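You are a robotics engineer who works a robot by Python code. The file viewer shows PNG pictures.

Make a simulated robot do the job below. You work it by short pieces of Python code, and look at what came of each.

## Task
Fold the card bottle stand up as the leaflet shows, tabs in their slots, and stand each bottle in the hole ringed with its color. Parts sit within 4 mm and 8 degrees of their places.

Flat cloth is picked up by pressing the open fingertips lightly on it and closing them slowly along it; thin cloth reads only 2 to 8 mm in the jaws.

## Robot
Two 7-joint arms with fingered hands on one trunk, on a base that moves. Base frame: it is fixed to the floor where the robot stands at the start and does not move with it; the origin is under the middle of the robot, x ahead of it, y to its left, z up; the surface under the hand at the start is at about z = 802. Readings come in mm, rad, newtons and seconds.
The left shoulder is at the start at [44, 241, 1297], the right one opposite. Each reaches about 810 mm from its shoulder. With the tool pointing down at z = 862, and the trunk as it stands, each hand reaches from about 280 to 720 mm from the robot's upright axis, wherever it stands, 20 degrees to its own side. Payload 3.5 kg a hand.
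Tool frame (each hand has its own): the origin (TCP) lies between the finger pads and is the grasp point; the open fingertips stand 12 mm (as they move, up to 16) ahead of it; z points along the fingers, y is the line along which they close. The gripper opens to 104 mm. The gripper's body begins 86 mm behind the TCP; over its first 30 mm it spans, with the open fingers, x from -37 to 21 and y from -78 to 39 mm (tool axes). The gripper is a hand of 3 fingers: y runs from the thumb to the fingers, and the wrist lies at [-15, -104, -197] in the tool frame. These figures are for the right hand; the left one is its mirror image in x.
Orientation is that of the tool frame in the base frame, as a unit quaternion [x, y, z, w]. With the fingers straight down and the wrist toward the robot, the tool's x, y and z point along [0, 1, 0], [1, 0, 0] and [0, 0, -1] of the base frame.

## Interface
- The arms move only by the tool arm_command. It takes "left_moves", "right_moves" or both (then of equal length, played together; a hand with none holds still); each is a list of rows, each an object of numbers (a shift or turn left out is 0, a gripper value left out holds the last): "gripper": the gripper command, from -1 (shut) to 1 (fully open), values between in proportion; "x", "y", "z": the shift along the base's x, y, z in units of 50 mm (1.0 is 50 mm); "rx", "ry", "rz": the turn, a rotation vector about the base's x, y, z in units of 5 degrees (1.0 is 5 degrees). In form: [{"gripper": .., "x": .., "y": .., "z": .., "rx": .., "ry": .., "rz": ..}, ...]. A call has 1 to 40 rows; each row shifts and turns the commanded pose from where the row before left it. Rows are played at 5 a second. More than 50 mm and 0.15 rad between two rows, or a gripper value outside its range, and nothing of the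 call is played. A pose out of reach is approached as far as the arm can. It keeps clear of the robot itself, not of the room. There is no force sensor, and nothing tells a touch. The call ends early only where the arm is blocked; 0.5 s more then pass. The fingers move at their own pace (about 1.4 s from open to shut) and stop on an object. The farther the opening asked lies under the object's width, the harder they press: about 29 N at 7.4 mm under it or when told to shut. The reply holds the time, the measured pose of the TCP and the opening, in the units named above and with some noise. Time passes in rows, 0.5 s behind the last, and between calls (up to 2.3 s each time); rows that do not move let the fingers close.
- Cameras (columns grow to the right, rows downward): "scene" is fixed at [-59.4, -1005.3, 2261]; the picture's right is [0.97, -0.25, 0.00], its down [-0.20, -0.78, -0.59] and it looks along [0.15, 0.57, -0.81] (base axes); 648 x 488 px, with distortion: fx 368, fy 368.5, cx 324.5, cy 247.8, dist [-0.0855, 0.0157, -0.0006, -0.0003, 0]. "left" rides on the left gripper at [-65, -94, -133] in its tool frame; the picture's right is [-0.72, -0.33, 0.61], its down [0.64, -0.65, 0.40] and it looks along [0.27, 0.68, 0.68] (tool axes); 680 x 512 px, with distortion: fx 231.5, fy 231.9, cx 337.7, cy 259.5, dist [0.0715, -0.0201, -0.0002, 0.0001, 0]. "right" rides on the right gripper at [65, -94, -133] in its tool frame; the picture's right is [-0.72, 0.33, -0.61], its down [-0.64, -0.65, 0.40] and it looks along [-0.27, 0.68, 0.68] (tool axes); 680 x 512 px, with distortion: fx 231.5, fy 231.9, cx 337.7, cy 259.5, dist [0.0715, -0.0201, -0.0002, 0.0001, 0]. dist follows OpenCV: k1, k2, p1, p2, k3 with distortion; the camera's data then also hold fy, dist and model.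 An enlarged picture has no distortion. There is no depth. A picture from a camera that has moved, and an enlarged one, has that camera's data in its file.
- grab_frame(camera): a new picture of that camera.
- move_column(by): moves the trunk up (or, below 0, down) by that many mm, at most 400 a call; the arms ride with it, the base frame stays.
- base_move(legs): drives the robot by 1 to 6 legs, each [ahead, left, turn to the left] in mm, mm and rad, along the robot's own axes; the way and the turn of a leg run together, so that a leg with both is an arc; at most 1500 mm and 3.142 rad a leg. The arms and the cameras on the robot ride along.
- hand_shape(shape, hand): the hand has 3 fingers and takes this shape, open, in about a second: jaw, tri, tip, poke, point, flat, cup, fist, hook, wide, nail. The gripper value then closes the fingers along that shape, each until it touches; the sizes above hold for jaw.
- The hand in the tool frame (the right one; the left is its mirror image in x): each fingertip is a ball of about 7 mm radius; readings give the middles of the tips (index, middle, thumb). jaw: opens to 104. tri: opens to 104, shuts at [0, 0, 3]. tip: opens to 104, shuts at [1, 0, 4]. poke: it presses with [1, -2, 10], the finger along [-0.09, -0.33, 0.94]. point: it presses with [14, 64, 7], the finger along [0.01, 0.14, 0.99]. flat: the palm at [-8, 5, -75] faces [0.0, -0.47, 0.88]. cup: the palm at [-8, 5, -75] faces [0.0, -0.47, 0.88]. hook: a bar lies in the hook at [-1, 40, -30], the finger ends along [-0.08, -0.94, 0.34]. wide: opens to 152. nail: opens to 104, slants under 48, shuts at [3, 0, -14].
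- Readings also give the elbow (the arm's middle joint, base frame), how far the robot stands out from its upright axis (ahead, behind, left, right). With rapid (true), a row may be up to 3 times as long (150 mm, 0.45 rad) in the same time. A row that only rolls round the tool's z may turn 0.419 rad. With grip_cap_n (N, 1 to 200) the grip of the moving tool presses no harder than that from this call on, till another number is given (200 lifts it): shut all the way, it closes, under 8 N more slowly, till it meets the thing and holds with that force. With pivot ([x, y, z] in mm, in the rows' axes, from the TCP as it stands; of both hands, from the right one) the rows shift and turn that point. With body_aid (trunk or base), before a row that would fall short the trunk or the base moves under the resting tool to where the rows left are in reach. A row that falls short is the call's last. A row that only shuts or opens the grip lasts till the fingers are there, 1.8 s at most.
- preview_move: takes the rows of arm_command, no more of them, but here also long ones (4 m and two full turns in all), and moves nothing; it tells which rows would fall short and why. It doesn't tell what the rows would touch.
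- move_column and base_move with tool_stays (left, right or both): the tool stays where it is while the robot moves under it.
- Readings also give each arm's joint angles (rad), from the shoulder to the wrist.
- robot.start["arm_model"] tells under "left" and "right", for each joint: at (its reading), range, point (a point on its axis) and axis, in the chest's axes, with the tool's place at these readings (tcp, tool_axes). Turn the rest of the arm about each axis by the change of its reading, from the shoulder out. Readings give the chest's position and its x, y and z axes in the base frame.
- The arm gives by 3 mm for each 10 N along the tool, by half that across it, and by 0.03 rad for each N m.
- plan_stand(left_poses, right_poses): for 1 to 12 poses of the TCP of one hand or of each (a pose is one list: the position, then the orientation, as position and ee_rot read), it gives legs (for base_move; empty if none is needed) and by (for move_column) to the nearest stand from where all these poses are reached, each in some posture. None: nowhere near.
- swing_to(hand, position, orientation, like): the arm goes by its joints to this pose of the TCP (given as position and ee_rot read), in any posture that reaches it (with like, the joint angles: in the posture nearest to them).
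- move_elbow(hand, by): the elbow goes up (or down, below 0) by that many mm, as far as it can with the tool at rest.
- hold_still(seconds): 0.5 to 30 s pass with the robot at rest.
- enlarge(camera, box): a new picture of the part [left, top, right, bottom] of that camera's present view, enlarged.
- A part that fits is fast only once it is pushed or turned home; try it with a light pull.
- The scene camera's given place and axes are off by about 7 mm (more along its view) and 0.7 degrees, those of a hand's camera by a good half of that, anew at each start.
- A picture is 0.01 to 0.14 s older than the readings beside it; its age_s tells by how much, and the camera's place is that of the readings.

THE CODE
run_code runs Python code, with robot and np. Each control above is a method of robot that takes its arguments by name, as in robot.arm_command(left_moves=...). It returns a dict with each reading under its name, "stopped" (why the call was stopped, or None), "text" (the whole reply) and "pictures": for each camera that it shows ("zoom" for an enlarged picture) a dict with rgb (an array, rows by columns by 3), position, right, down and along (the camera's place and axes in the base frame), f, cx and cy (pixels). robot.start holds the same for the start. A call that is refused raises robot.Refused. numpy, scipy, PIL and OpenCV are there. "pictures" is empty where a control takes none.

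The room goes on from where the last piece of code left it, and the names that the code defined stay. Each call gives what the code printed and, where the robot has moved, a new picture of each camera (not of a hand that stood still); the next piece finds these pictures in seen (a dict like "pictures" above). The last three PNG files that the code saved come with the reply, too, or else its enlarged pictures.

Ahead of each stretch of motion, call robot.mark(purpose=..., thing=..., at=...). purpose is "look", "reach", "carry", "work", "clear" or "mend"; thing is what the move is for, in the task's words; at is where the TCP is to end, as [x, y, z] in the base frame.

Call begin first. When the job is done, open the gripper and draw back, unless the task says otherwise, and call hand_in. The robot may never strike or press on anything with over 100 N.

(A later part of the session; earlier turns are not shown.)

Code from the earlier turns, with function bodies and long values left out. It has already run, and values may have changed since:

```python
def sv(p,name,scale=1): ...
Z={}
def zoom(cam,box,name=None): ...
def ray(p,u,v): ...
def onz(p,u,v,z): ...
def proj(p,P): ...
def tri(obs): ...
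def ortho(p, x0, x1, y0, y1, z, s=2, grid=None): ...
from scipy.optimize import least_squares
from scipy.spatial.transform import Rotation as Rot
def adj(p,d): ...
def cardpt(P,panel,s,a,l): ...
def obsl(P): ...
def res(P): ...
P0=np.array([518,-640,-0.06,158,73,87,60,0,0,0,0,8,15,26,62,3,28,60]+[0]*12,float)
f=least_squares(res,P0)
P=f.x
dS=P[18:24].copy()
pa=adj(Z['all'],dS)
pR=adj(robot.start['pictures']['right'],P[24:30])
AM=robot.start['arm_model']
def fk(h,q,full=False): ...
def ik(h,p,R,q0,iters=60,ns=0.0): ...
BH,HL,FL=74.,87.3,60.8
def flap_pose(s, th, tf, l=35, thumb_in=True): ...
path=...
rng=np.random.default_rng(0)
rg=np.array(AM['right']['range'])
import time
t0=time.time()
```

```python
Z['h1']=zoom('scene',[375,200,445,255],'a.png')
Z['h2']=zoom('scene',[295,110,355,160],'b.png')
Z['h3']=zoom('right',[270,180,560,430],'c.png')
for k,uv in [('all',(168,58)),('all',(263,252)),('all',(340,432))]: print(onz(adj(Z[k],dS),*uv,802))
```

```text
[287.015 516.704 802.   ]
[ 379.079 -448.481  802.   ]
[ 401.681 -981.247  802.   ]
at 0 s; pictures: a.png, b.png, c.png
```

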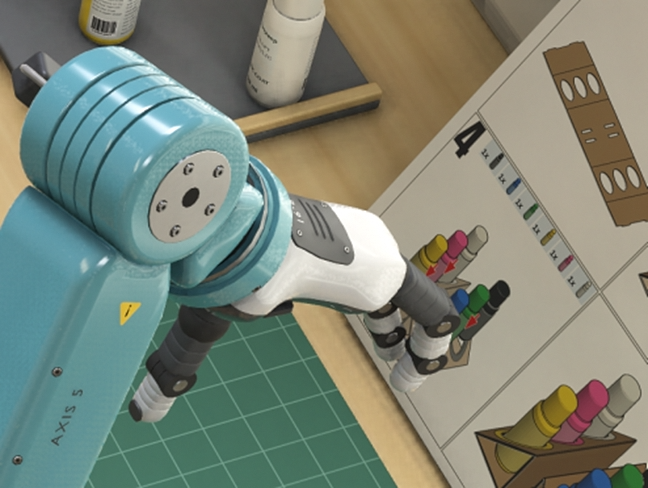

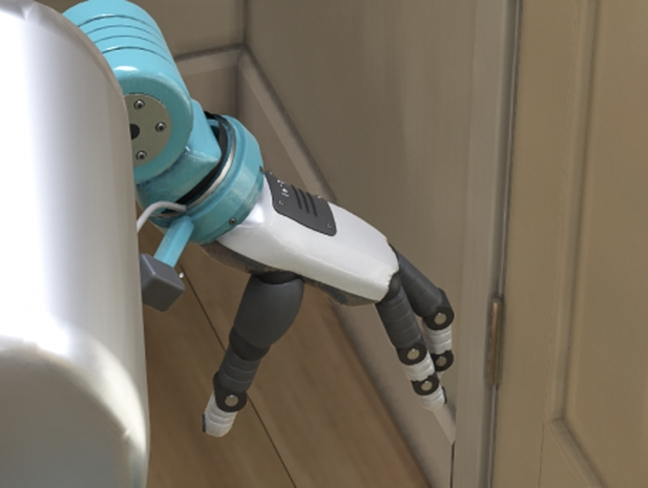

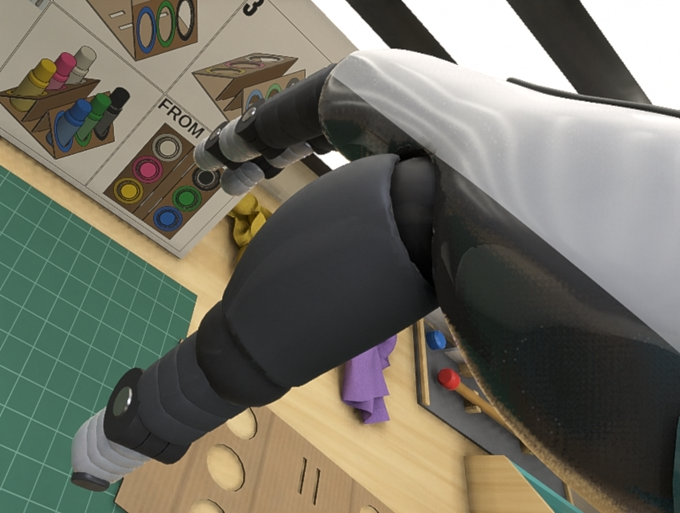

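```python
S=dict(robot.start); CMD={}; PICS=[]
def meas(h,r=None):
    r=r or S; return np.array(r[h+'_position'],float),Rot.from_quat(r[h+'_ee_rot']).as_matrix()
def sync(h=None):
    for k in ([h] if h else ['left','right']): CMD[k]=meas(k)
sync()
def Rz(d): return Rot.from_euler('z',d,degrees=True).as_matrix()
def Rx(d): return Rot.from_euler('x',d,degrees=True).as_matrix()
def Ry(d): return Rot.from_euler('y',d,degrees=True).as_matrix()
DOWN=np.array([[0,1,0],[1,0,0],[0,0,-1.]]).T
def gv(mm): return float(np.clip(mm/104*2-1,-1,1))
def mkrows(start,poses,grips=None):
    p,R=start; rows=[]
    for i,(p1,R1) in enumerate(poses):
        d=(np.asarray(p1)-p)/50; w=np.degrees(Rot.from_matrix(R1@R.T).as_rotvec())/5
        r=dict(x=float(d[0]),y=float(d[1]),z=float(d[2]),rx=float(w[0]),ry=float(w[1]),rz=float(w[2]))
        if grips is not None and grips[i] is not None: r['gripper']=grips[i]
        rows.append(r); p,R=np.asarray(p1,float),R1
    return rows
def slerp(R0,R1,u): return Rot.from_rotvec(u*Rot.from_matrix(R1@R0.T).as_rotvec()).as_matrix()@R0
def dense(way,k=30,smooth=0):
    out=[way[0]]
    for (p0,R0),(p1,R1) in zip(way[:-1],way[1:]):
        p0=np.asarray(p0,float);p1=np.asarray(p1,float)
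        n=max(2,int(max(np.linalg.norm(p1-p0)/2,Rot.from_matrix(R1@R0.T).magnitude()/0.007)))
        out+=[(p0+(p1-p0)*u,slerp(R0,R1,u)) for u in np.linspace(0,1,n+1)[1:]]
    if smooth:
        Pp=np.array([o[0] for o in out],float); Q=Pp.copy()
        for i in range(len(Pp)):
            w=min(smooth,i,len(Pp)-1-i); Q[i]=Pp[i-w:i+w+1].mean(0)
        out=[(Q[i],out[i][1]) for i in range(len(out))]
    return out
def timed(way,v=40,w=0.13,n=None,smooth=0,ramp=2.0):
    D=dense(way,smooth=smooth)
    c=np.r_[0,np.cumsum([max(np.linalg.norm(np.asarray(b[0])-a[0])/v,Rot.from_matrix(b[1]@a[1].T).magnitude()/w,1e-9) for a,b in zip(D[:-1],D[1:])])]
    if n is None: n=int(np.ceil(c[-1]+min(ramp,c[-1])))
    t=np.arange(n)+.5; vel=np.minimum(1,np.minimum(t,n-t)/max(ramp,1e-6)); s=np.cumsum(vel); s=s/s[-1]*c[-1]
    out=[]
    for x in s:
        i=min(np.searchsorted(c,x),len(D)-1); i=max(i,1); u=np.clip((x-c[i-1])/(c[i]-c[i-1]),0,1)
        out.append((np.asarray(D[i-1][0])*(1-u)+np.asarray(D[i][0])*u,slerp(D[i-1][1],D[i][1],u)))
    return out
def upd(r):
    global S
    S=r
    for k,p in r.get('pictures',{}).items(): LAST[k]=p
    return r
LAST=dict(robot.start['pictures'])
def show(hs=('left','right')):
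    for h in hs:
        p,R=meas(h); e=np.degrees(Rot.from_matrix(R@CMD[h][1].T).as_rotvec())
        print(h,p,'err',p-CMD[h][0],e.round(2),'open',S[h+'_opening'],'q',S[h+'_joint angles'])
def go(left=None,right=None,lg=None,rg=None,quiet=False,**kw):
    T={'left':left,'right':right};G={'left':lg,'right':rg}
    n=max(len(t) for t in T.values() if t is not None); rows={}
    for h in T:
        if T[h] is None: continue
        T[h]=list(T[h])+[T[h][-1]]*(n-len(T[h])); g=G[h]
        if g is not None and not isinstance(g,list): g=[g]
        if g is not None: g=g+[None]*(n-len(g))
        rows[h+'_moves']=mkrows(CMD[h],T[h],g)
    for i in range(0,n,40):
        r=upd(robot.arm_command(**{k:v[i:i+40] for k,v in rows.items()},**kw))
        if r['stopped']: print('STOPPED',r['stopped'],r['text']); break
    for h in T:
        if T[h] is not None: CMD[h]=meas(h) if r['stopped'] else (np.asarray(T[h][-1][0],float),T[h][-1][1])
    if not quiet: show([h for h in T if T[h] is not None]); print('t',r['time'])
    return r
def prev(left=None,right=None,**kw):
    T={'left':left,'right':right}; n=max(len(t) for t in T.values() if t is not None)
    a={h+'_moves':mkrows(CMD[h],list(t)+[t[-1]]*(n-len(t))) for h,t in T.items() if t is not None}
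    try: return robot.preview_move(**a,**kw)
    except robot.Refused as e: return {'text':'REFUSED '+str(e)}
cpath=[(0,0),(25,0),(45,5),(50,35),(55,70),(60,105),(70,135),(100,135),(135,135)]
for D,Hc in [(420,950),(480,950),(540,950),(480,880),(480,1030)]:
    ps=[(flap_pose(-1,a,b)[0]+[D,0,Hc],flap_pose(-1,a,b)[1]) for a,b in cpath]
    p0,R0=ps[0]
    mid=((CMD['right'][0]+p0)/2,Rx(90)@Ry(-45)@DOWN)
    r=prev(right=[mid,ps[0]]+ps[1:]); print(D,Hc,r['text'][:700],'\n')
print(r.keys())
```

```text
420 950 right hand would fall short: row 2, 3, 4, 5, 6, 7, 8, 9, 10 (row 2: the arm would meet the robot's body; short by 20.0 mm and 0.384 rad; another posture of the arm reaches the last pose; with body_aid the robot looks for a place from which the rows are in reach)
right fingertips at the last pose, as now bent (base frame): [[423.0, 46.0, 971.0], [424.0, 47.0, 988.0], [422.0, -71.0, 977.0]] 

480 950 right hand would fall short: row 2, 3, 4, 5, 6, 7, 8, 9, 10 (row 2: the arm would meet the robot's body; short by 19.0 mm and 0.384 rad; another posture of the arm reaches the last pose; with body_aid the robot looks for a place from which the rows are in reach)
right fingertips at the last pose, as now bent (base frame): [[483.0, 46.0, 971.0], [484.0, 47.0, 988.0], [482.0, -71.0, 977.0]] 

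540 950 right hand would fall short: row 2, 3, 4, 5, 6, 7, 8, 9, 10 (row 2: the arm would meet the robot's body; short by 19.0 mm and 0.367 rad; another posture of the arm reaches the last pose; with body_aid the robot looks for a place from which the rows are in reach)
right fingertips at the last pose, as now bent (base frame): [[543.0, 46.0, 971.0], [544.0, 47.0, 988.0], [542.0, -71.0, 977.0]] 

480 880 every row is in reach
right fingertips at the last pose, as now bent (base frame): [[483.0, 46.0, 900.0], [484.0, 47.0, 917.0], [482.0, -71.0, 906.0]] 

480 1030 right hand would fall short: row 2, 3, 4, 5 (row 2: the arm would meet the robot's body; short by 8.0 mm and 0.314 rad; another posture of the arm reaches the last pose; with body_aid the robot looks for a place from which the rows are in reach)
right fingertips at the last pose, as now bent (base frame): [[483.0, 46.0, 1051.0], [484.0, 47.0, 1068.0], [482.0, -71.0, 1057.0]] 

dict_keys(['stopped', 'text', 'right hand would fall short', 'right fingertips at the last pose, as now bent (base frame)', 'pictures'])
at 0 s; pictures: scene
```

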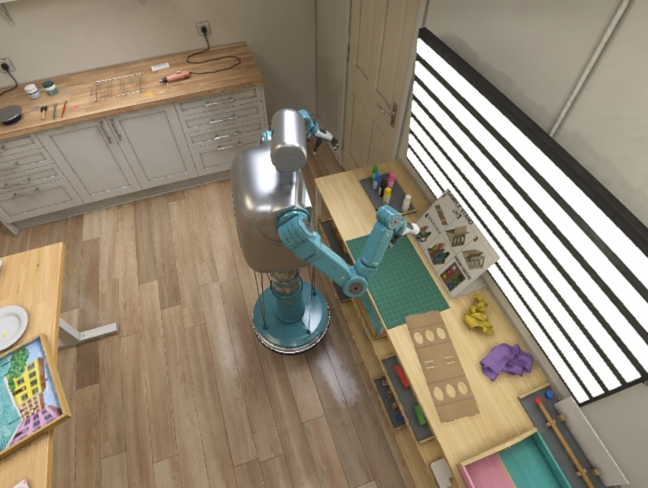

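```python
def short(r):
    t=r['text'].split('\n')[0]
    return 'ok' if 'every row' in t else t.replace('hand would fall short: ','')[:110]
t0=time.time()
for h,s in(('right',-1),('left',1)):
  for Hc in(840,880,920):
    for D in (420,470,520,570):
        ps=[(flap_pose(s,a,b)[0]+[D,0,Hc],flap_pose(s,a,b)[1]) for a,b in cpath]
        p0,R0=ps[0]
        mid=((CMD[h][0]+p0)/2,Rx(-90*s)@Ry(-45)@DOWN)
        r=prev(**{h:[mid]+ps}); print(h,D,Hc,short(r))
print(time.time()-t0)
```

```text
right 420 840 ok
right 470 840 ok
right 520 840 ok
right 570 840 right row 7, 8, 9, 10 (row 7: the arm is stretched; short by 25.0 mm and 0.681 rad; another posture of the arm
right 420 880 ok
right 470 880 ok
right 520 880 right row 2, 3, 4, 5, 6, 7, 8, 9 (row 2: the arm would meet the robot's body; short by 36.0 mm and 0.541 rad; 
right 570 880 right row 2, 3, 4, 5, 6, 7, 8 (row 2: the arm would meet the robot's body; short by 36.0 mm and 0.506 rad; ano
right 420 920 right row 2, 3, 4, 5, 6, 7, 8, 9 (row 2: the arm would meet the robot's body; short by 26.0 mm and 0.454 rad; 
right 470 920 right row 2, 3, 4, 5, 6, 7, 8, 9 (row 2: the arm would meet the robot's body; short by 25.0 mm and 0.454 rad; 
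right 520 920 right row 2, 3, 4, 5, 6, 7, 8, 9, 10 (row 2: the arm would meet the robot's body; short by 25.0 mm and 0.436 r
right 570 920 right row 2, 3, 4, 5, 6, 7, 8, 9, 10 (row 2: the arm would meet the robot's body; short by 25.0 mm and 0.384 r
left 420 840 ok
left 470 840 ok
left 520 840 ok
left 570 840 left row 7, 8, 9, 10 (row 7: the arm would meet the robot's body; short by 24.0 mm and 0.663 rad; another post
left 420 880 ok
left 470 880 ok
left 520 880 ok
left 570 880 ok
left 420 920 ok
left 470 920 ok
left 520 920 left row 2 (row 2: joint 5 at its end (1 is at the shoulder); short by 6.0 mm and 0.052 rad; another posture o
left 570 920 left row 2 (row 2: joint 5 at its end (1 is at the shoulder); short by 19.0 mm and 0.157 rad; another posture 
15.782119274139404
at 0 s; pictures: scene
```

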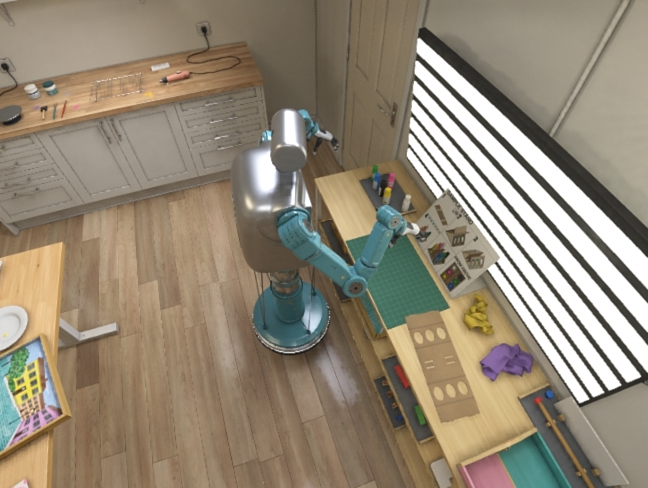

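```python
R_d=Rz(-2.6)@DOWN
tgt=np.array([542,-452,850.])
way=[CMD['right'],(np.array([535,-440,900.]),R_d),(tgt,R_d)]
T1=timed(way,v=42,smooth=20)
T2=[(np.array([542,-452,806.]),R_d),(np.array([400,40,806.]),Rz(5.3)@DOWN)]
print(len(T1),short(prev(right=T1+T2)))
robot.mark(purpose='reach',thing='card',at=[542,-452,812])
r=go(right=T1)
PICS.append(('pre',r['pictures']['right']))
print(r['text'])
```

```text
11 ok
right [ 542.3 -453.4  850.5] err [ 0.3 -1.4  0.5] [0.   0.16 0.01] open 103.9 q [0.454, 0.55, -0.03, 1.154, 0.625, -0.949, -0.18]
t 2.6
Traceback (most recent call last):
  File "code12", line 9, in <module>
    PICS.append(('pre',r['pictures']['right']))
                       ~~~~~~~~~~~~~^^^^^^^^^
KeyError: 'right'
at 3 s; pictures: scene, right
```

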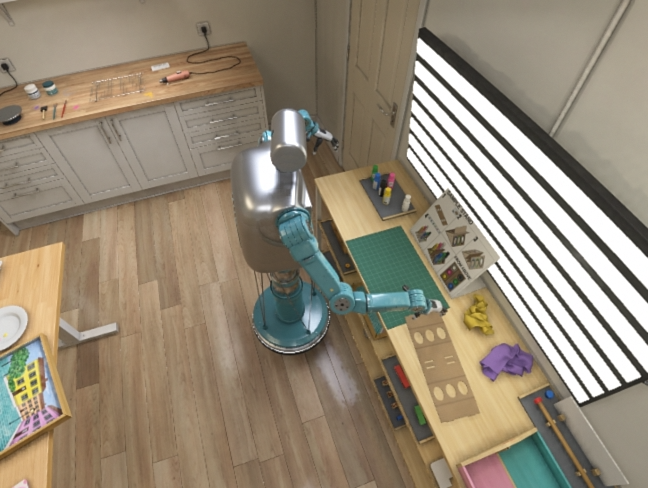

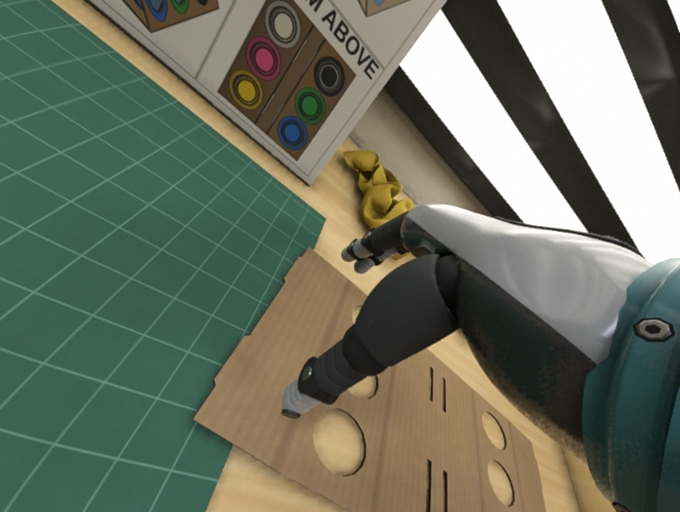

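```python
def grab(c):
    r=robot.grab_frame(camera=c); global S; S={**S,**{k:v for k,v in r.items() if k!='pictures'}}; LAST[c]=r['pictures'][c]; return LAST[c]
p1=grab('right'); print(S['text']); print(seen.keys())
Z['p1a']=zoom('right',[180,320,350,448],'a.png')
Z['p1b']=zoom('right',[240,170,380,275],'b.png')
Z['p1c']=zoom('right',[380,350,560,512],'c.png')
```

```text
taken
dict_keys(['scene', 'right', 'left'])
at 3 s; pictures: a.png, b.png, c.png
```

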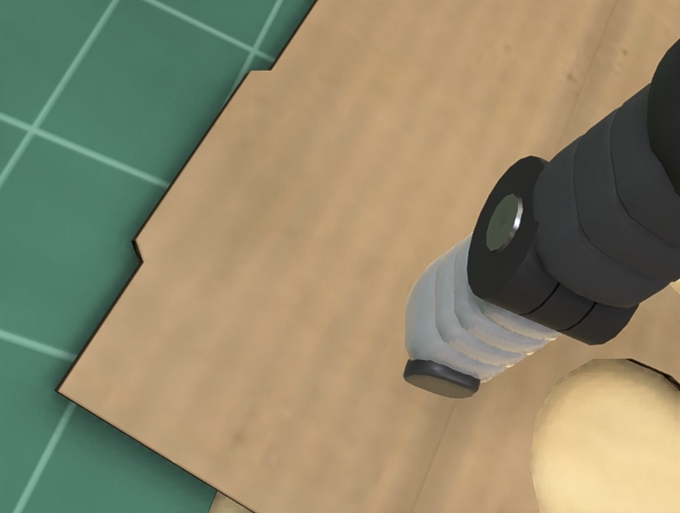

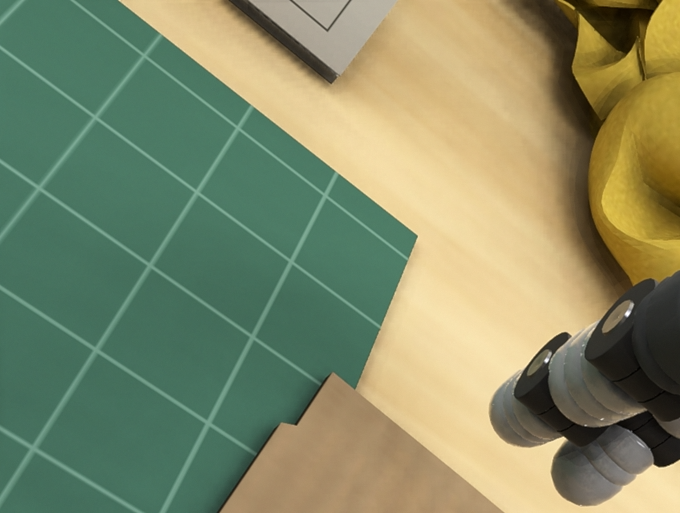

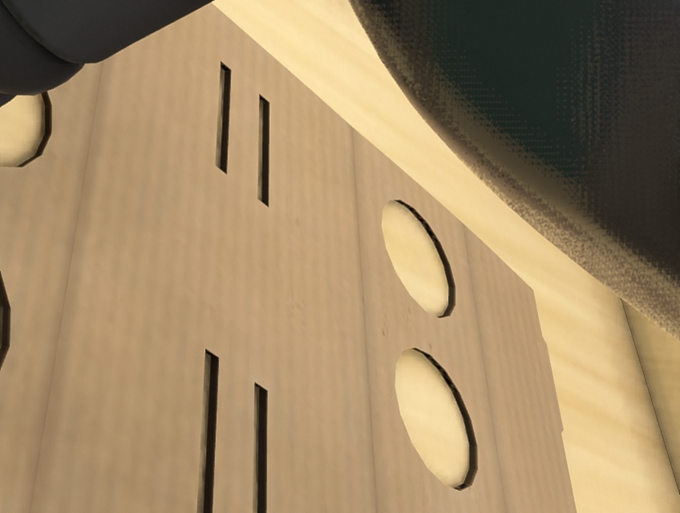

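```python
def cadj(p,d):
    q=dict(p); C=np.stack([p['right'],p['down'],p['along']],1); 
    U,_,Vt=np.linalg.svd(C); C=U@Vt
    q['position']=p['position']+C@d[:3]; C=C@Rot.from_rotvec(d[3:6]).as_matrix()
    q['right'],q['down'],q['along']=C.T; return q
def obs2(P):
    W,Bh,Hl,Fl=P[3:7]; si,so,sa,sb,tl,ta,tb=P[11:18]; w=W/2
    return obsl(P)+[('p1a',(60,392),'F',1,-w,Fl),('p1a',(136,241),'F',1,-tb,Fl+tl),('p1a',(251,71),'F',1,-ta,Fl+tl),
     ('p1b',(333,373),'F',1,w,Fl),('p1b',(281,423),'F',1,tb,Fl+tl),
     ('p1c',(221,62),'B',1,sb,so),('p1c',(231,68),'B',1,sb,si),('p1c',(226,174),'B',1,sa,si),('p1c',(260,95),'B',-1,sb,si),('p1c',(269,101),'B',-1,sb,so),('p1c',(268,207),'B',-1,sa,so),
     ('p1c',(206,350),'B',1,-sa,so),('p1c',(218,357),'B',1,-sa,si),('p1c',(255,382),'B',-1,-sa,si),('p1c',(267,390),'B',-1,-sa,so),('p1c',(353,128),'H',-1,w,0),('p1c',(466,226),'F',-1,w,0),('p1c',(533,290),'F',-1,w,Fl)]
def res2(P,det=False):
    r=[];dz=np.array([0,0,P[30]])
    for k,uv,pn,s,a,l in obs2(P):
        p=cadj(Z[k],P[18:24] if k[0]=='c' else P[24:30])
        e=proj(p,cardpt(P,pn,s,a,l)+dz)-uv
        if det and np.abs(e).max()>3: print(k,uv,e)
        r+=list(e/1.5)
    M=np.array([P[31],P[32],P[33]])
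    for k,uv in[('p1b',(417,236)),('h3',(195,293)),('c1',(537,33))]:
        r+=list((proj(cadj(Z[k],P[18:24] if k[0]=='c' else P[24:30]),M)-uv)/1.5)
    r+=list(P[18:21]/5)+list(P[21:24]/0.008)+list(P[24:27]/2.5)+list(P[27:30]/0.0045)
    return np.array(r)
P1=np.r_[P[:18],np.zeros(12),0,680,-425,802]
f=least_squares(res2,P1,loss='soft_l1'); P2=f.x
sd=np.sqrt(np.diag(np.linalg.inv(f.jac.T@f.jac)))
print(P2[:7],np.degrees(P2[7:11]),P2[11:18]);print(P2[18:21],np.degrees(P2[21:24]),P2[24:27],np.degrees(P2[27:30]));print('top z',804.5+P2[30],'sd',sd[30],sd[:4],P2[31:]);print(np.sqrt(np.mean(f.fun**2)))
res2(P2,True)
print(cardpt(P2,'F',1,0,30)+[0,0,P2[30]])
```

```text
[ 530.021 -644.858   -0.043  161.13    73.811   87.386   60.406] [ 0.413 -0.643  0.011 -0.47 ] [ 9.034 14.932 25.659 62.502  3.257 29.201 59.551]
[-1.687 -2.376 -1.9  ] [-0.288  0.226 -0.738] [-0.157  0.188  0.771] [0.638 0.237 0.237]
top z 804.6848942488461 sd 2.7008328693694126 [2.562 2.564 0.004 0.783] [ 676.753 -427.847  802.475]
1.332406438416555
c1 (72, 120) [-3.857  0.86 ]
c1 (416, 55) [3.629 0.099]
c1 (180, 447) [5.44  0.969]
c2 (167, 447) [ 3.116 -1.756]
c3 (181, 407) [-4.074  1.134]
c3 (559, 320) [ 5.763 -0.997]
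r_1 (97, 220) [-6.032  8.182]
r_1 (279, 364) [ 0.826 -7.343]
r_2 (133, 391) [ 1.378 -5.482]
r_2 (484, 75) [1.284 4.923]
r_2 (611, 180) [0.703 4.215]
r_3 (412, 101) [ 0.49  -3.441]
r_3 (126, 475) [ 1.267 -9.543]
p1a (60, 392) [-4.503  5.2  ]
[ 538.33  -453.845  805.194]
at 3 s; pictures: none, as the robot has not moved
```

```python
R_p=Rz(-2.5)@Ry(-1)@DOWN
robot.mark(purpose='reach',thing='card',at=[538,-450,813])
r=go(right=timed([CMD['right'],(np.array([538,-450,820.]),R_p)],v=15))
print(S['right_fingertips'],S['chest position'],S['chest axes'])
for z in (817.5,815.5,813.5):
    r=go(right=[(np.array([538,-450,z]),R_p)]); print(S['right_fingertips'])
    if meas('right')[0][2]-z>1.6: break
```

```text
right [ 538.2 -448.3  818.8] err [ 0.2  1.7 -1.2] [ 0.26 -0.06  0.07] open 103.9 q [0.428, 0.518, -0.031, 1.084, 0.639, -0.84, -0.223]
t 4.0
[[6.3, 58.2, 3.2], [-11.3, 58.5, 4.3], [-0.4, -59.0, 1.5]] [23.2, 0.4, 1298.5] [[0.9979, 0.0, -0.0654], [0.0, 1.0, 0.0], [0.0654, 0.0, 0.9979]]
right [ 538.9 -448.6  817.7] err [0.9 1.4 0.2] [ 0.26 -0.06  0.07] open 103.9 q [0.429, 0.515, -0.033, 1.077, 0.635, -0.834, -0.225]
t 4.4
[[6.3, 58.2, 3.2], [-11.3, 58.5, 4.3], [-0.4, -59.0, 1.5]]
right [ 539.2 -448.5  816.2] err [1.2 1.5 0.7] [ 0.26 -0.06  0.07] open 103.9 q [0.431, 0.515, -0.035, 1.072, 0.637, -0.829, -0.229]
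t 5.0
[[6.3, 58.2, 3.2], [-11.3, 58.5, 4.3], [-0.4, -59.0, 1.5]]
right [ 539.2 -447.4  814.5] err [1.2 2.6 1. ] [ 0.26 -0.06 -0.01] open 103.9 q [0.431, 0.515, -0.033, 1.063, 0.642, -0.824, -0.236]
t 5.7
[[6.3, 58.2, 3.2], [-11.3, 58.5, 4.3], [-0.4, -59.0, 1.5]]
at 6 s; pictures: scene, right
```

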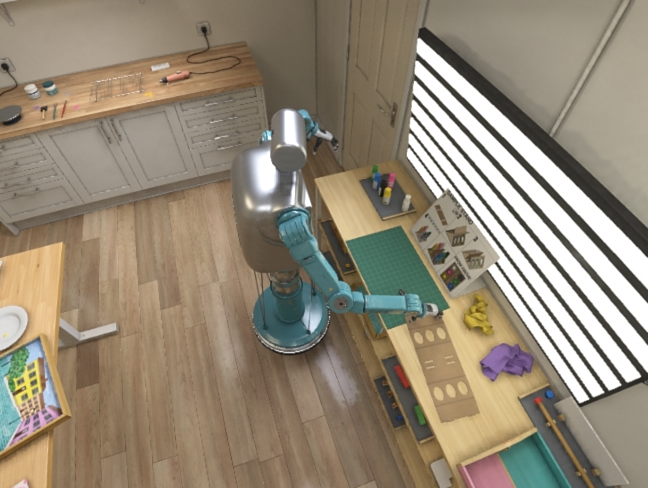

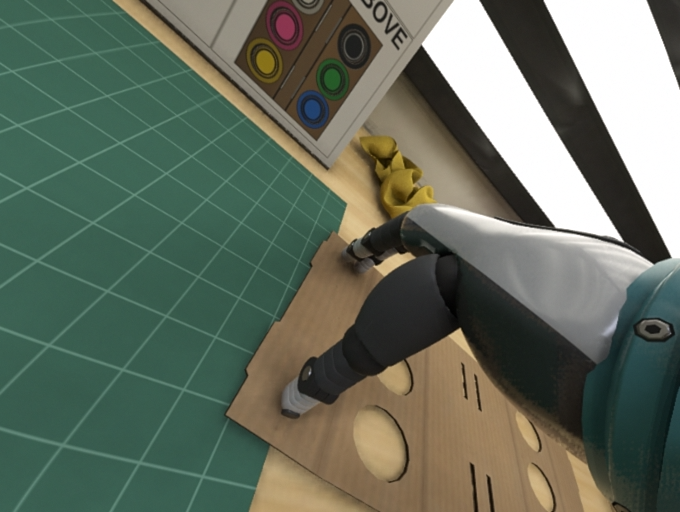

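```python
Z['p2a']=zoom('right',[220,340,340,430],'a.png')
Z['p2b']=zoom('right',[300,200,400,290],'b.png')
Z['p2c']=zoom('scene',[400,290,460,335],'c.png')
```

```text
at 6 s; pictures: a.png, b.png, c.png
```

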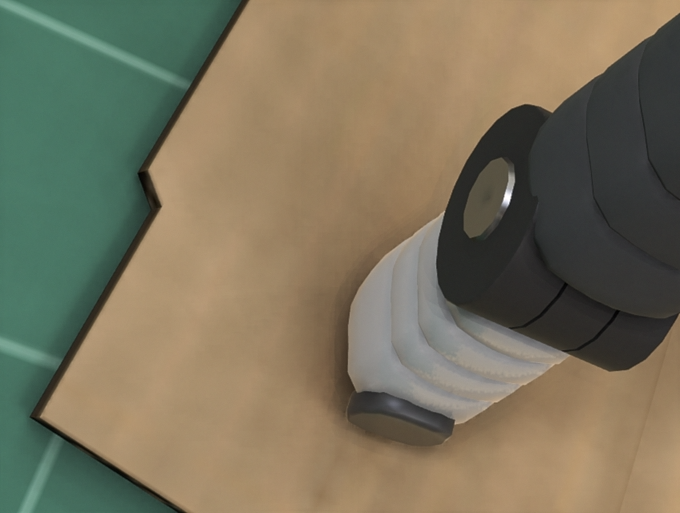

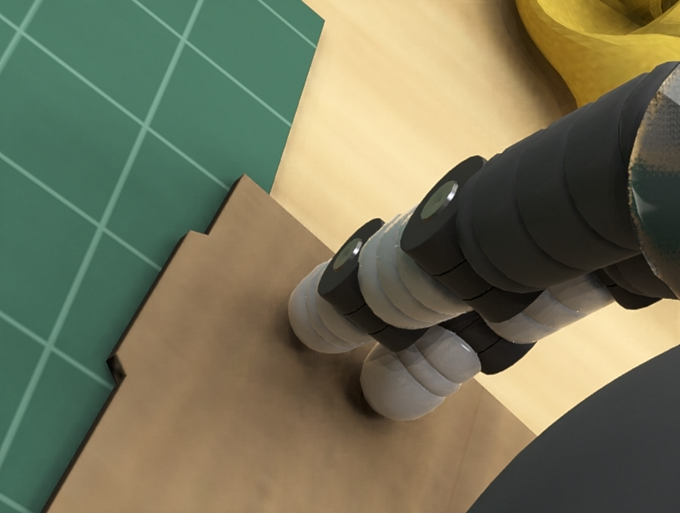

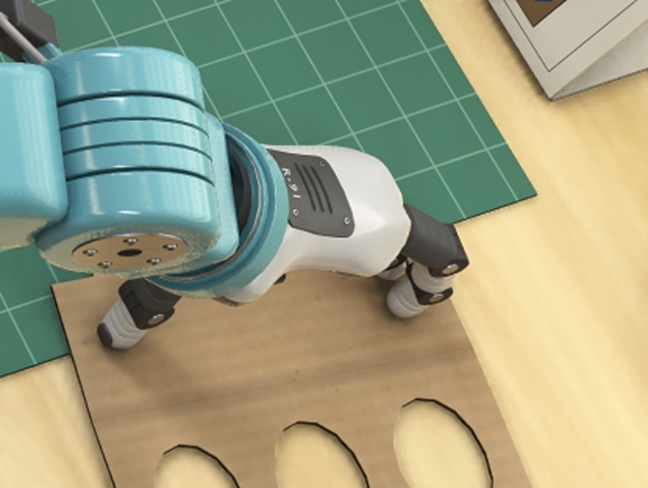

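```python
for z in (811.5,809.5):
    r=go(right=[(np.array([538,-450,z]),R_p)]); print(S['right_fingertips'])
    if meas('right')[0][2]-z>2.2: break
```

```text
right [ 539.3 -449.1  814.3] err [1.3 0.9 2.8] [ 0.18 -0.14 -0.01] open 103.9 q [0.433, 0.513, -0.035, 1.058, 0.642, -0.819, -0.237]
t 6.1
[[6.3, 58.2, 3.2], [-11.3, 58.5, 4.3], [-0.4, -60.3, 2.0]]
at 6 s; pictures: scene
```

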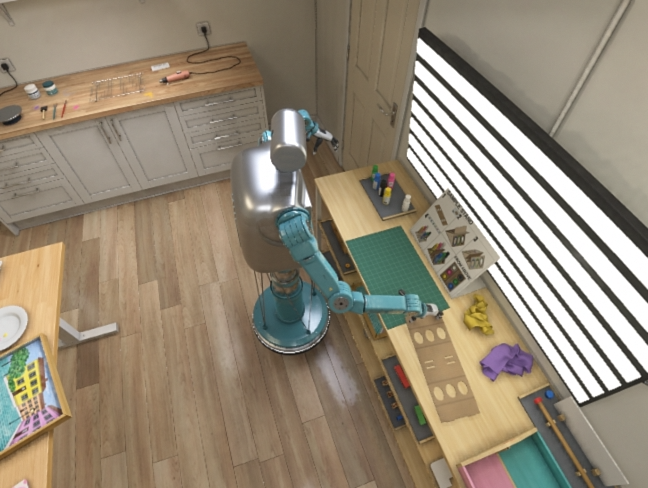

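```python
dS=P2[18:24].copy(); dR=P2[24:30].copy(); dL=np.zeros(6)
robot.mark(purpose='carry',thing='card',at=[390,70,812])
r=go(right=timed([CMD['right'],(np.array([500,-290,811.8]),Rz(0)@Ry(-1)@DOWN)],v=22))
print(S['right_fingertips'])
Z['t']=zoom('scene',[330,220,490,400])
sv(ortho(cadj(Z['t'],dS),250,750,-800,150,803,1.4,50),'a.png')
sv(ortho(cadj(grab('right'),dR),250,750,-800,150,803,1.4,50),'b.png')
```

```text
right [ 499.7 -290.   813. ] err [-0.3  0.   1.2] [ 0.08 -0.05 -0.32] open 98.1 q [0.208, 0.293, -0.117, 1.534, 0.229, -0.983, 0.127]
t 8.6
[[6.3, 58.2, 3.2], [-11.8, 58.4, 3.9], [0.0, -60.0, 0.7]]
at 9 s; pictures: scene, right, a.png, b.png
```

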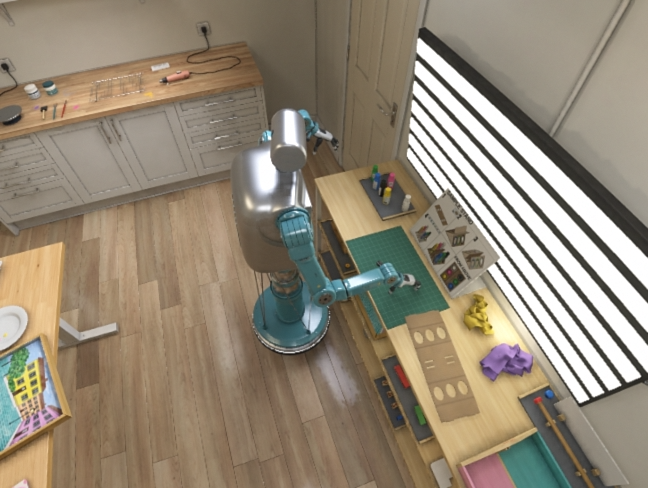

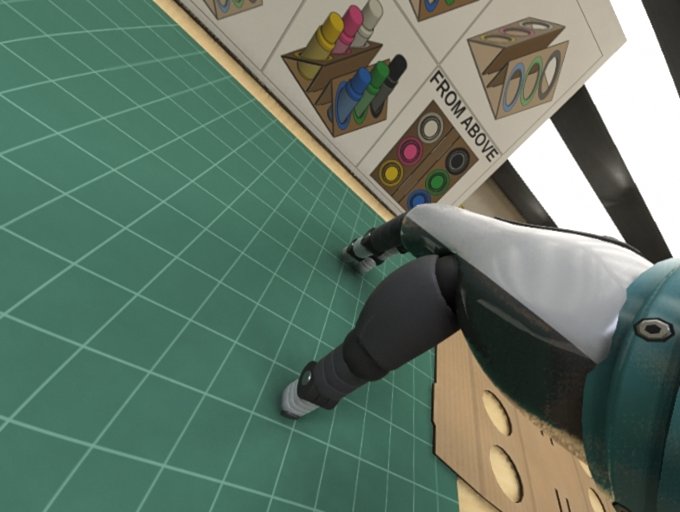

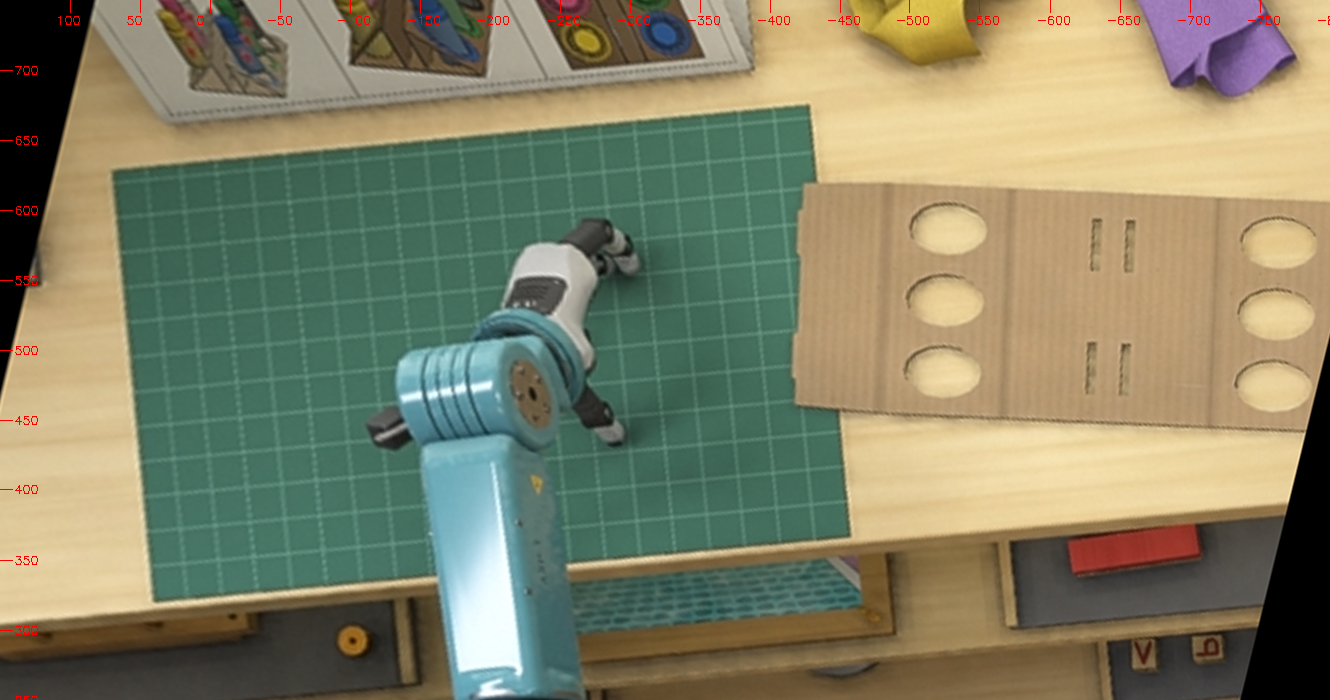

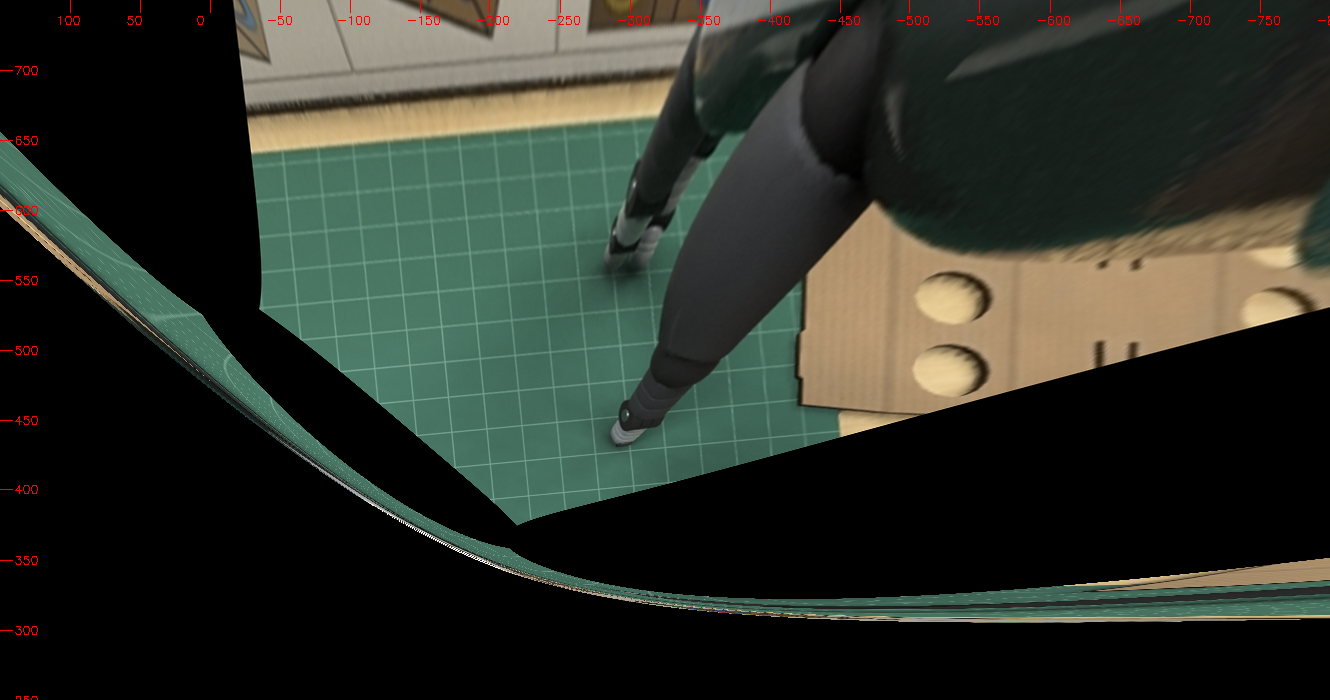

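```python
robot.mark(purpose='mend',thing='card',at=[510,-526,812])
R_d=Rz(-2.5)@DOWN
way=[CMD['right'],(np.array([500,-300,850.]),R_d),(np.array([509,-500,855.]),R_d),(np.array([510,-526,845.]),R_d)]
T1=timed(way,v=42,smooth=12)
print(short(prev(right=T1+[(np.array([510,-526,795.]),R_d)])))
r=go(right=T1)
r=upd(robot.hand_shape(shape='nail',hand='right')); print(S['right_fingertips'])
r=go(right=timed([CMD['right'],(np.array([510,-526,822.]),R_d)],n=5),rg=gv(26))
print(S['right_fingertips'])
Z['n1']=zoom('right',[250,230,450,400],'a.png')
Z['n2']=zoom('scene',[395,300,455,345],'b.png')
p=cadj(grab('right'),dR); sv(ortho(p,440,630,-620,-410,803.5,4,10),'c.png')
```

```text
ok
right [ 510.1 -526.   848.4] err [0.1 0.  3.4] [ 0.08 -0.08  0.07] open 98.5 q [0.414, 0.648, 0.068, 1.042, 0.815, -0.911, -0.403]
t 10.8
[[0.6, 58.2, 2.5], [-8.4, -3.0, -42.5], [0.0, -60.0, 0.7]]
right [ 510.1 -526.4  821.6] err [ 0.1 -0.4 -0.4] [-0.08 -0.08  0.07] open 26.9 q [0.436, 0.62, 0.056, 0.937, 0.834, -0.841, -0.475]
t 13.3
[[2.3, 18.8, -13.9], [-9.2, -3.8, -48.1], [2.1, -20.9, -15.5]]
at 13 s; pictures: scene, right, a.png, b.png, c.png
```

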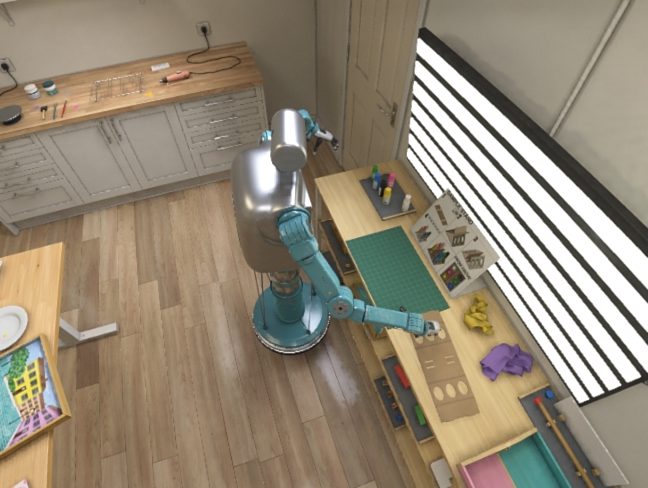

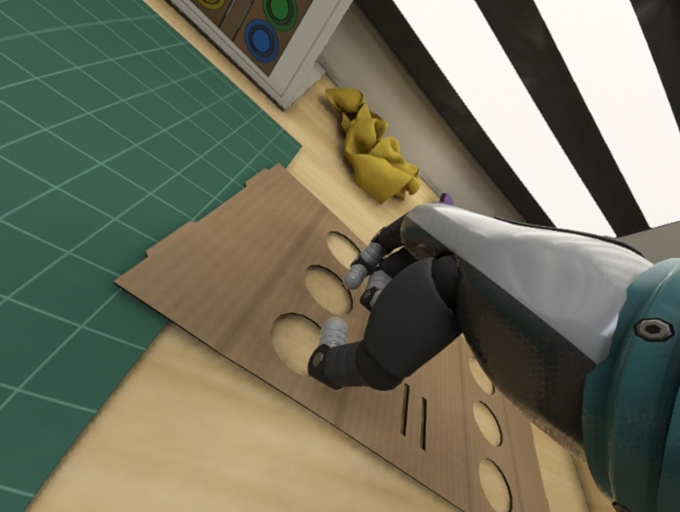

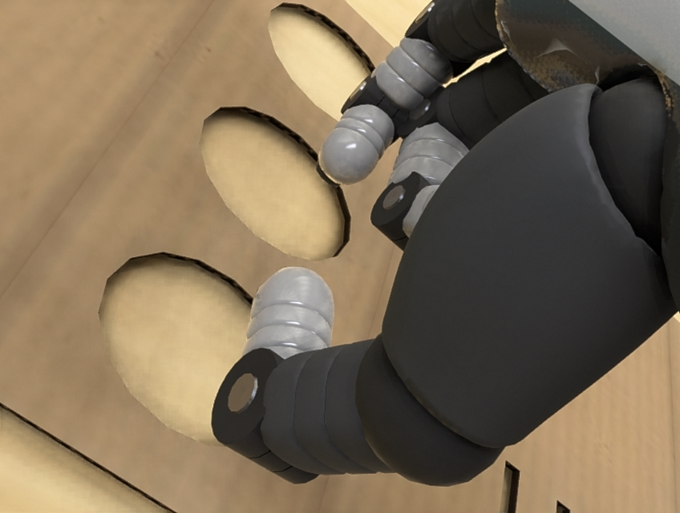

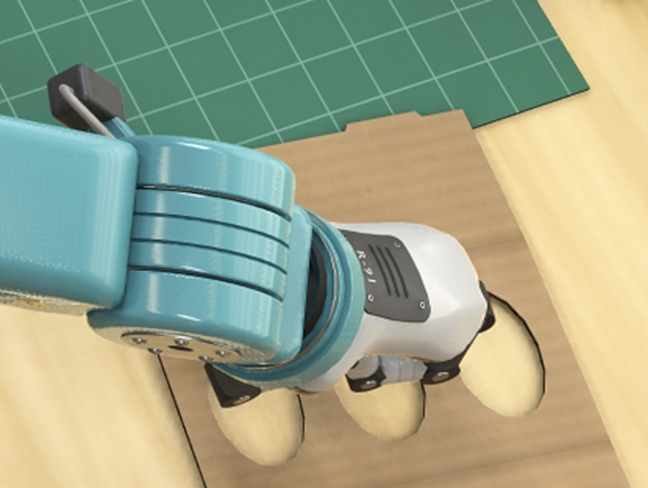

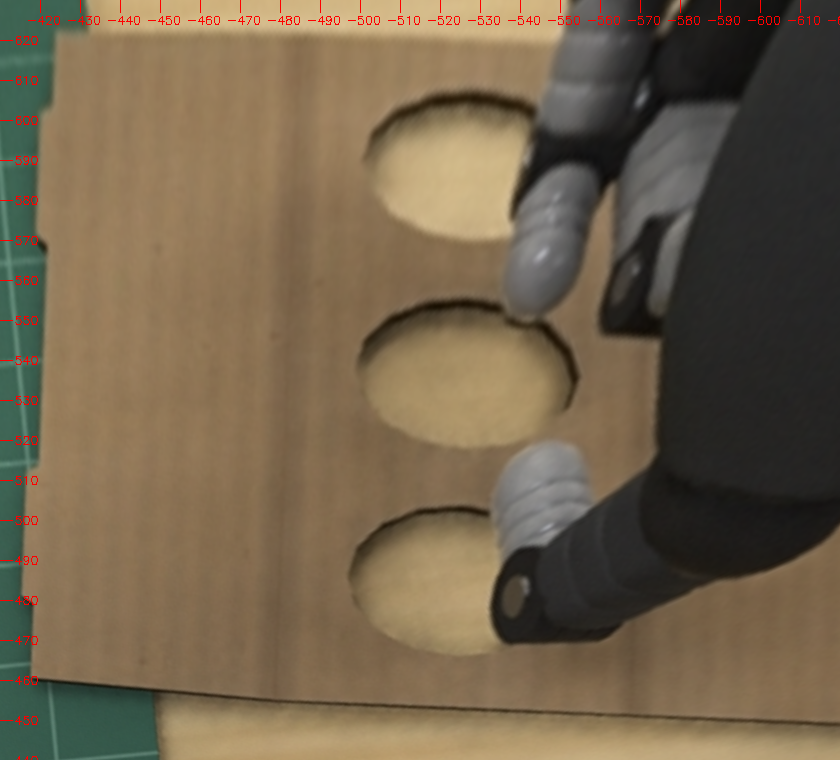

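```python
robot.mark(purpose='reach',thing='card',at=[511.5,-528,793])
r=go(right=timed([CMD['right'],(np.array([511.5,-528,795.]),R_d)],v=12)); print(S['right_fingertips'])
for z in (792.5,790.5):
    r=go(right=[(np.array([511.5,-528,z]),R_d)]); print(S['right_fingertips'])
    if meas('right')[0][2]-z>1.5: break
Z['n1']=zoom('right',[270,240,410,380],'a.png')
```

```text
right [ 511.2 -527.8  794.4] err [-0.3  0.2 -0.6] [-0.08  0.08  0.07] open 26.0 q [0.501, 0.588, 0.045, 0.761, 0.88, -0.757, -0.602]
t 14.8
[[2.6, 19.5, -13.4], [-9.3, -4.6, -46.7], [2.0, -21.0, -14.5]]
right [ 511.6 -528.4  793.1] err [ 0.1 -0.4  0.6] [-0.08 -0.08 -0.01] open 26.1 q [0.511, 0.585, 0.045, 0.738, 0.887, -0.745, -0.62]
t 15.3
[[2.5, 20.5, -14.1], [-9.3, -4.6, -46.7], [2.0, -21.0, -14.5]]
right [ 512.  -528.5  792.8] err [ 0.5 -0.5  2.3] [ 0.08 -0.24 -0.25] open 26.5 q [0.513, 0.585, 0.047, 0.735, 0.89, -0.744, -0.623]
t 15.9
[[2.5, 20.5, -14.1], [-9.3, -4.6, -46.7], [2.0, -21.0, -14.5]]
at 16 s; pictures: scene, right, a.png
```

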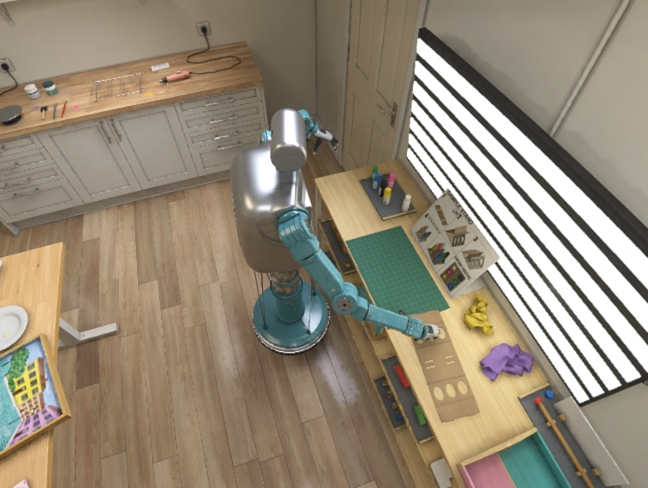

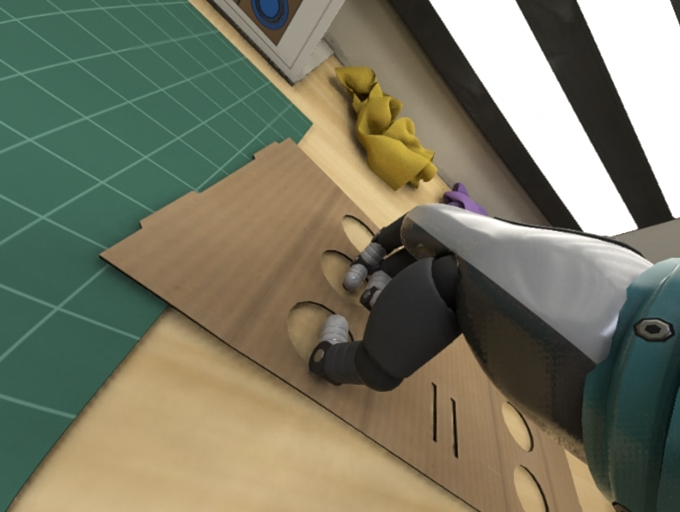

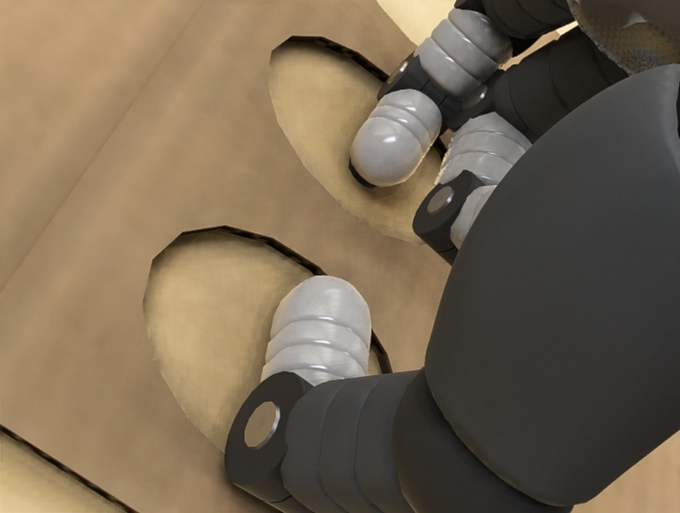

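```python
r=go(right=[(np.array([511.5,-528,791.5]),R_d)],grip_cap_n=5,quiet=True,rg=None) if False else None
r=go(right=[(np.array([511.5,-528,791.5]),R_d)]+[(np.array([511.5,-528,791.5]),R_d)],rg=[None,-1],grip_cap_n=5); print(S['right_fingertips'])
Z['n1']=zoom('right',[290,250,390,350],'a.png')
r=go(right=[(np.array([511.5,-528,800.]),R_d)]); print(S['right_fingertips'])
Z['n2']=zoom('right',[290,250,390,350],'b.png')
```

```text
right [ 513.2 -527.8  793.1] err [1.7 0.2 1.6] [ 0.08 -0.24 -0.09] open 14.5 q [0.511, 0.583, 0.045, 0.74, 0.887, -0.745, -0.618]
t 16.8
[[3.3, 12.0, -13.6], [-9.3, -4.6, -46.7], [3.0, -14.3, -15.3]]
right [ 509.6 -527.9  800.1] err [-1.9  0.1  0.1] [-0.   -0.16 -0.25] open 9.1 q [0.483, 0.595, 0.049, 0.803, 0.871, -0.773, -0.572]
t 17.6
[[3.0, 11.6, -12.7], [-8.4, -4.5, -51.0], [3.6, -14.0, -14.8]]
at 18 s; pictures: scene, right, a.png, b.png
```

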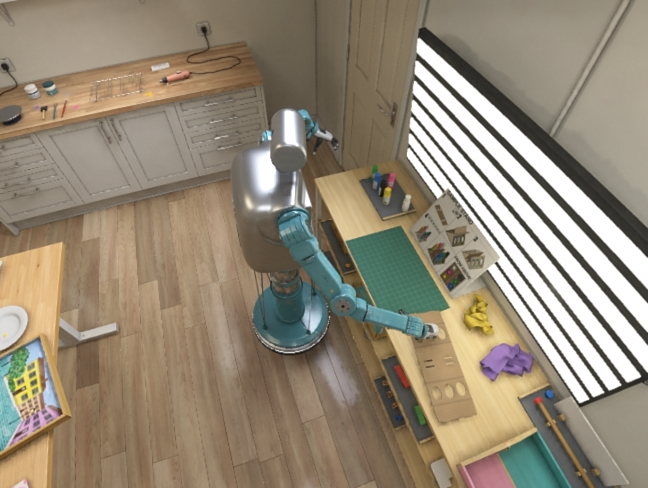

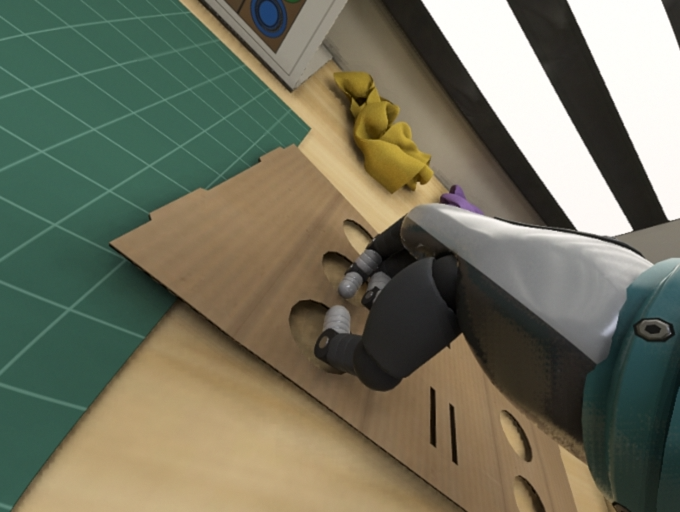

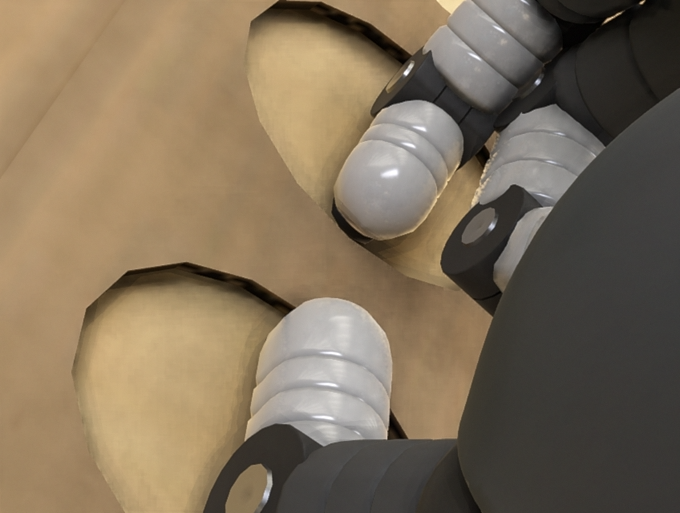

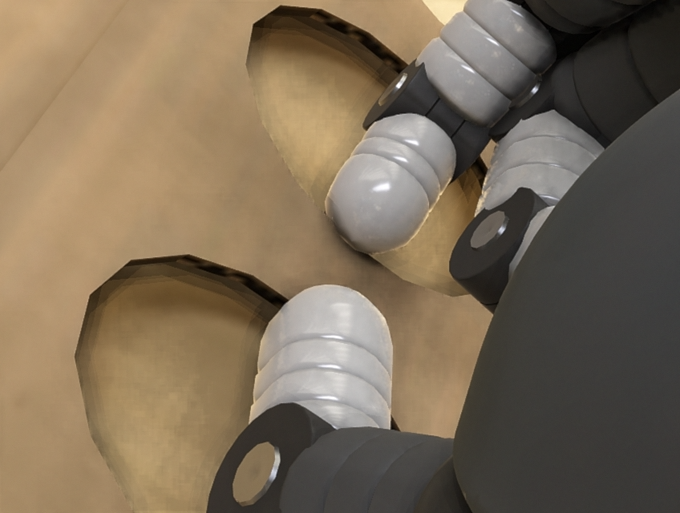

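```python
R_e=Rz(5.4)@DOWN
mid=(np.array([470,-410,803.]),Rz(2)@DOWN)
wayE=[mid,(np.array([372,-220,803.]),R_e),(np.array([347.5,-17.5,803.]),R_e)]
print(short(prev(right=wayE)))
robot.mark(purpose='carry',thing='card',at=[347.5,-17.5,797])
r=go(right=timed([CMD['right'],(np.array([511,-525,803.]),R_d),mid],v=18,smooth=3)); print(S['right_fingertips'])
Z['t']=zoom('scene',[330,220,490,420])
sv(ortho(cadj(Z['t'],dS),250,750,-900,100,803,1.3,50),'a.png')
```

```text
ok
right [ 470.2 -409.3  801.7] err [ 0.2  0.7 -1.3] [ 0.24  0.09 -0.06] open 8.8 q [0.141, 0.503, 0.035, 1.414, 0.613, -0.89, -0.18]
t 19.9
[[3.0, 11.6, -12.7], [-9.3, -3.0, -57.4], [3.6, -14.0, -14.8]]
at 20 s; pictures: scene, right, a.png
```

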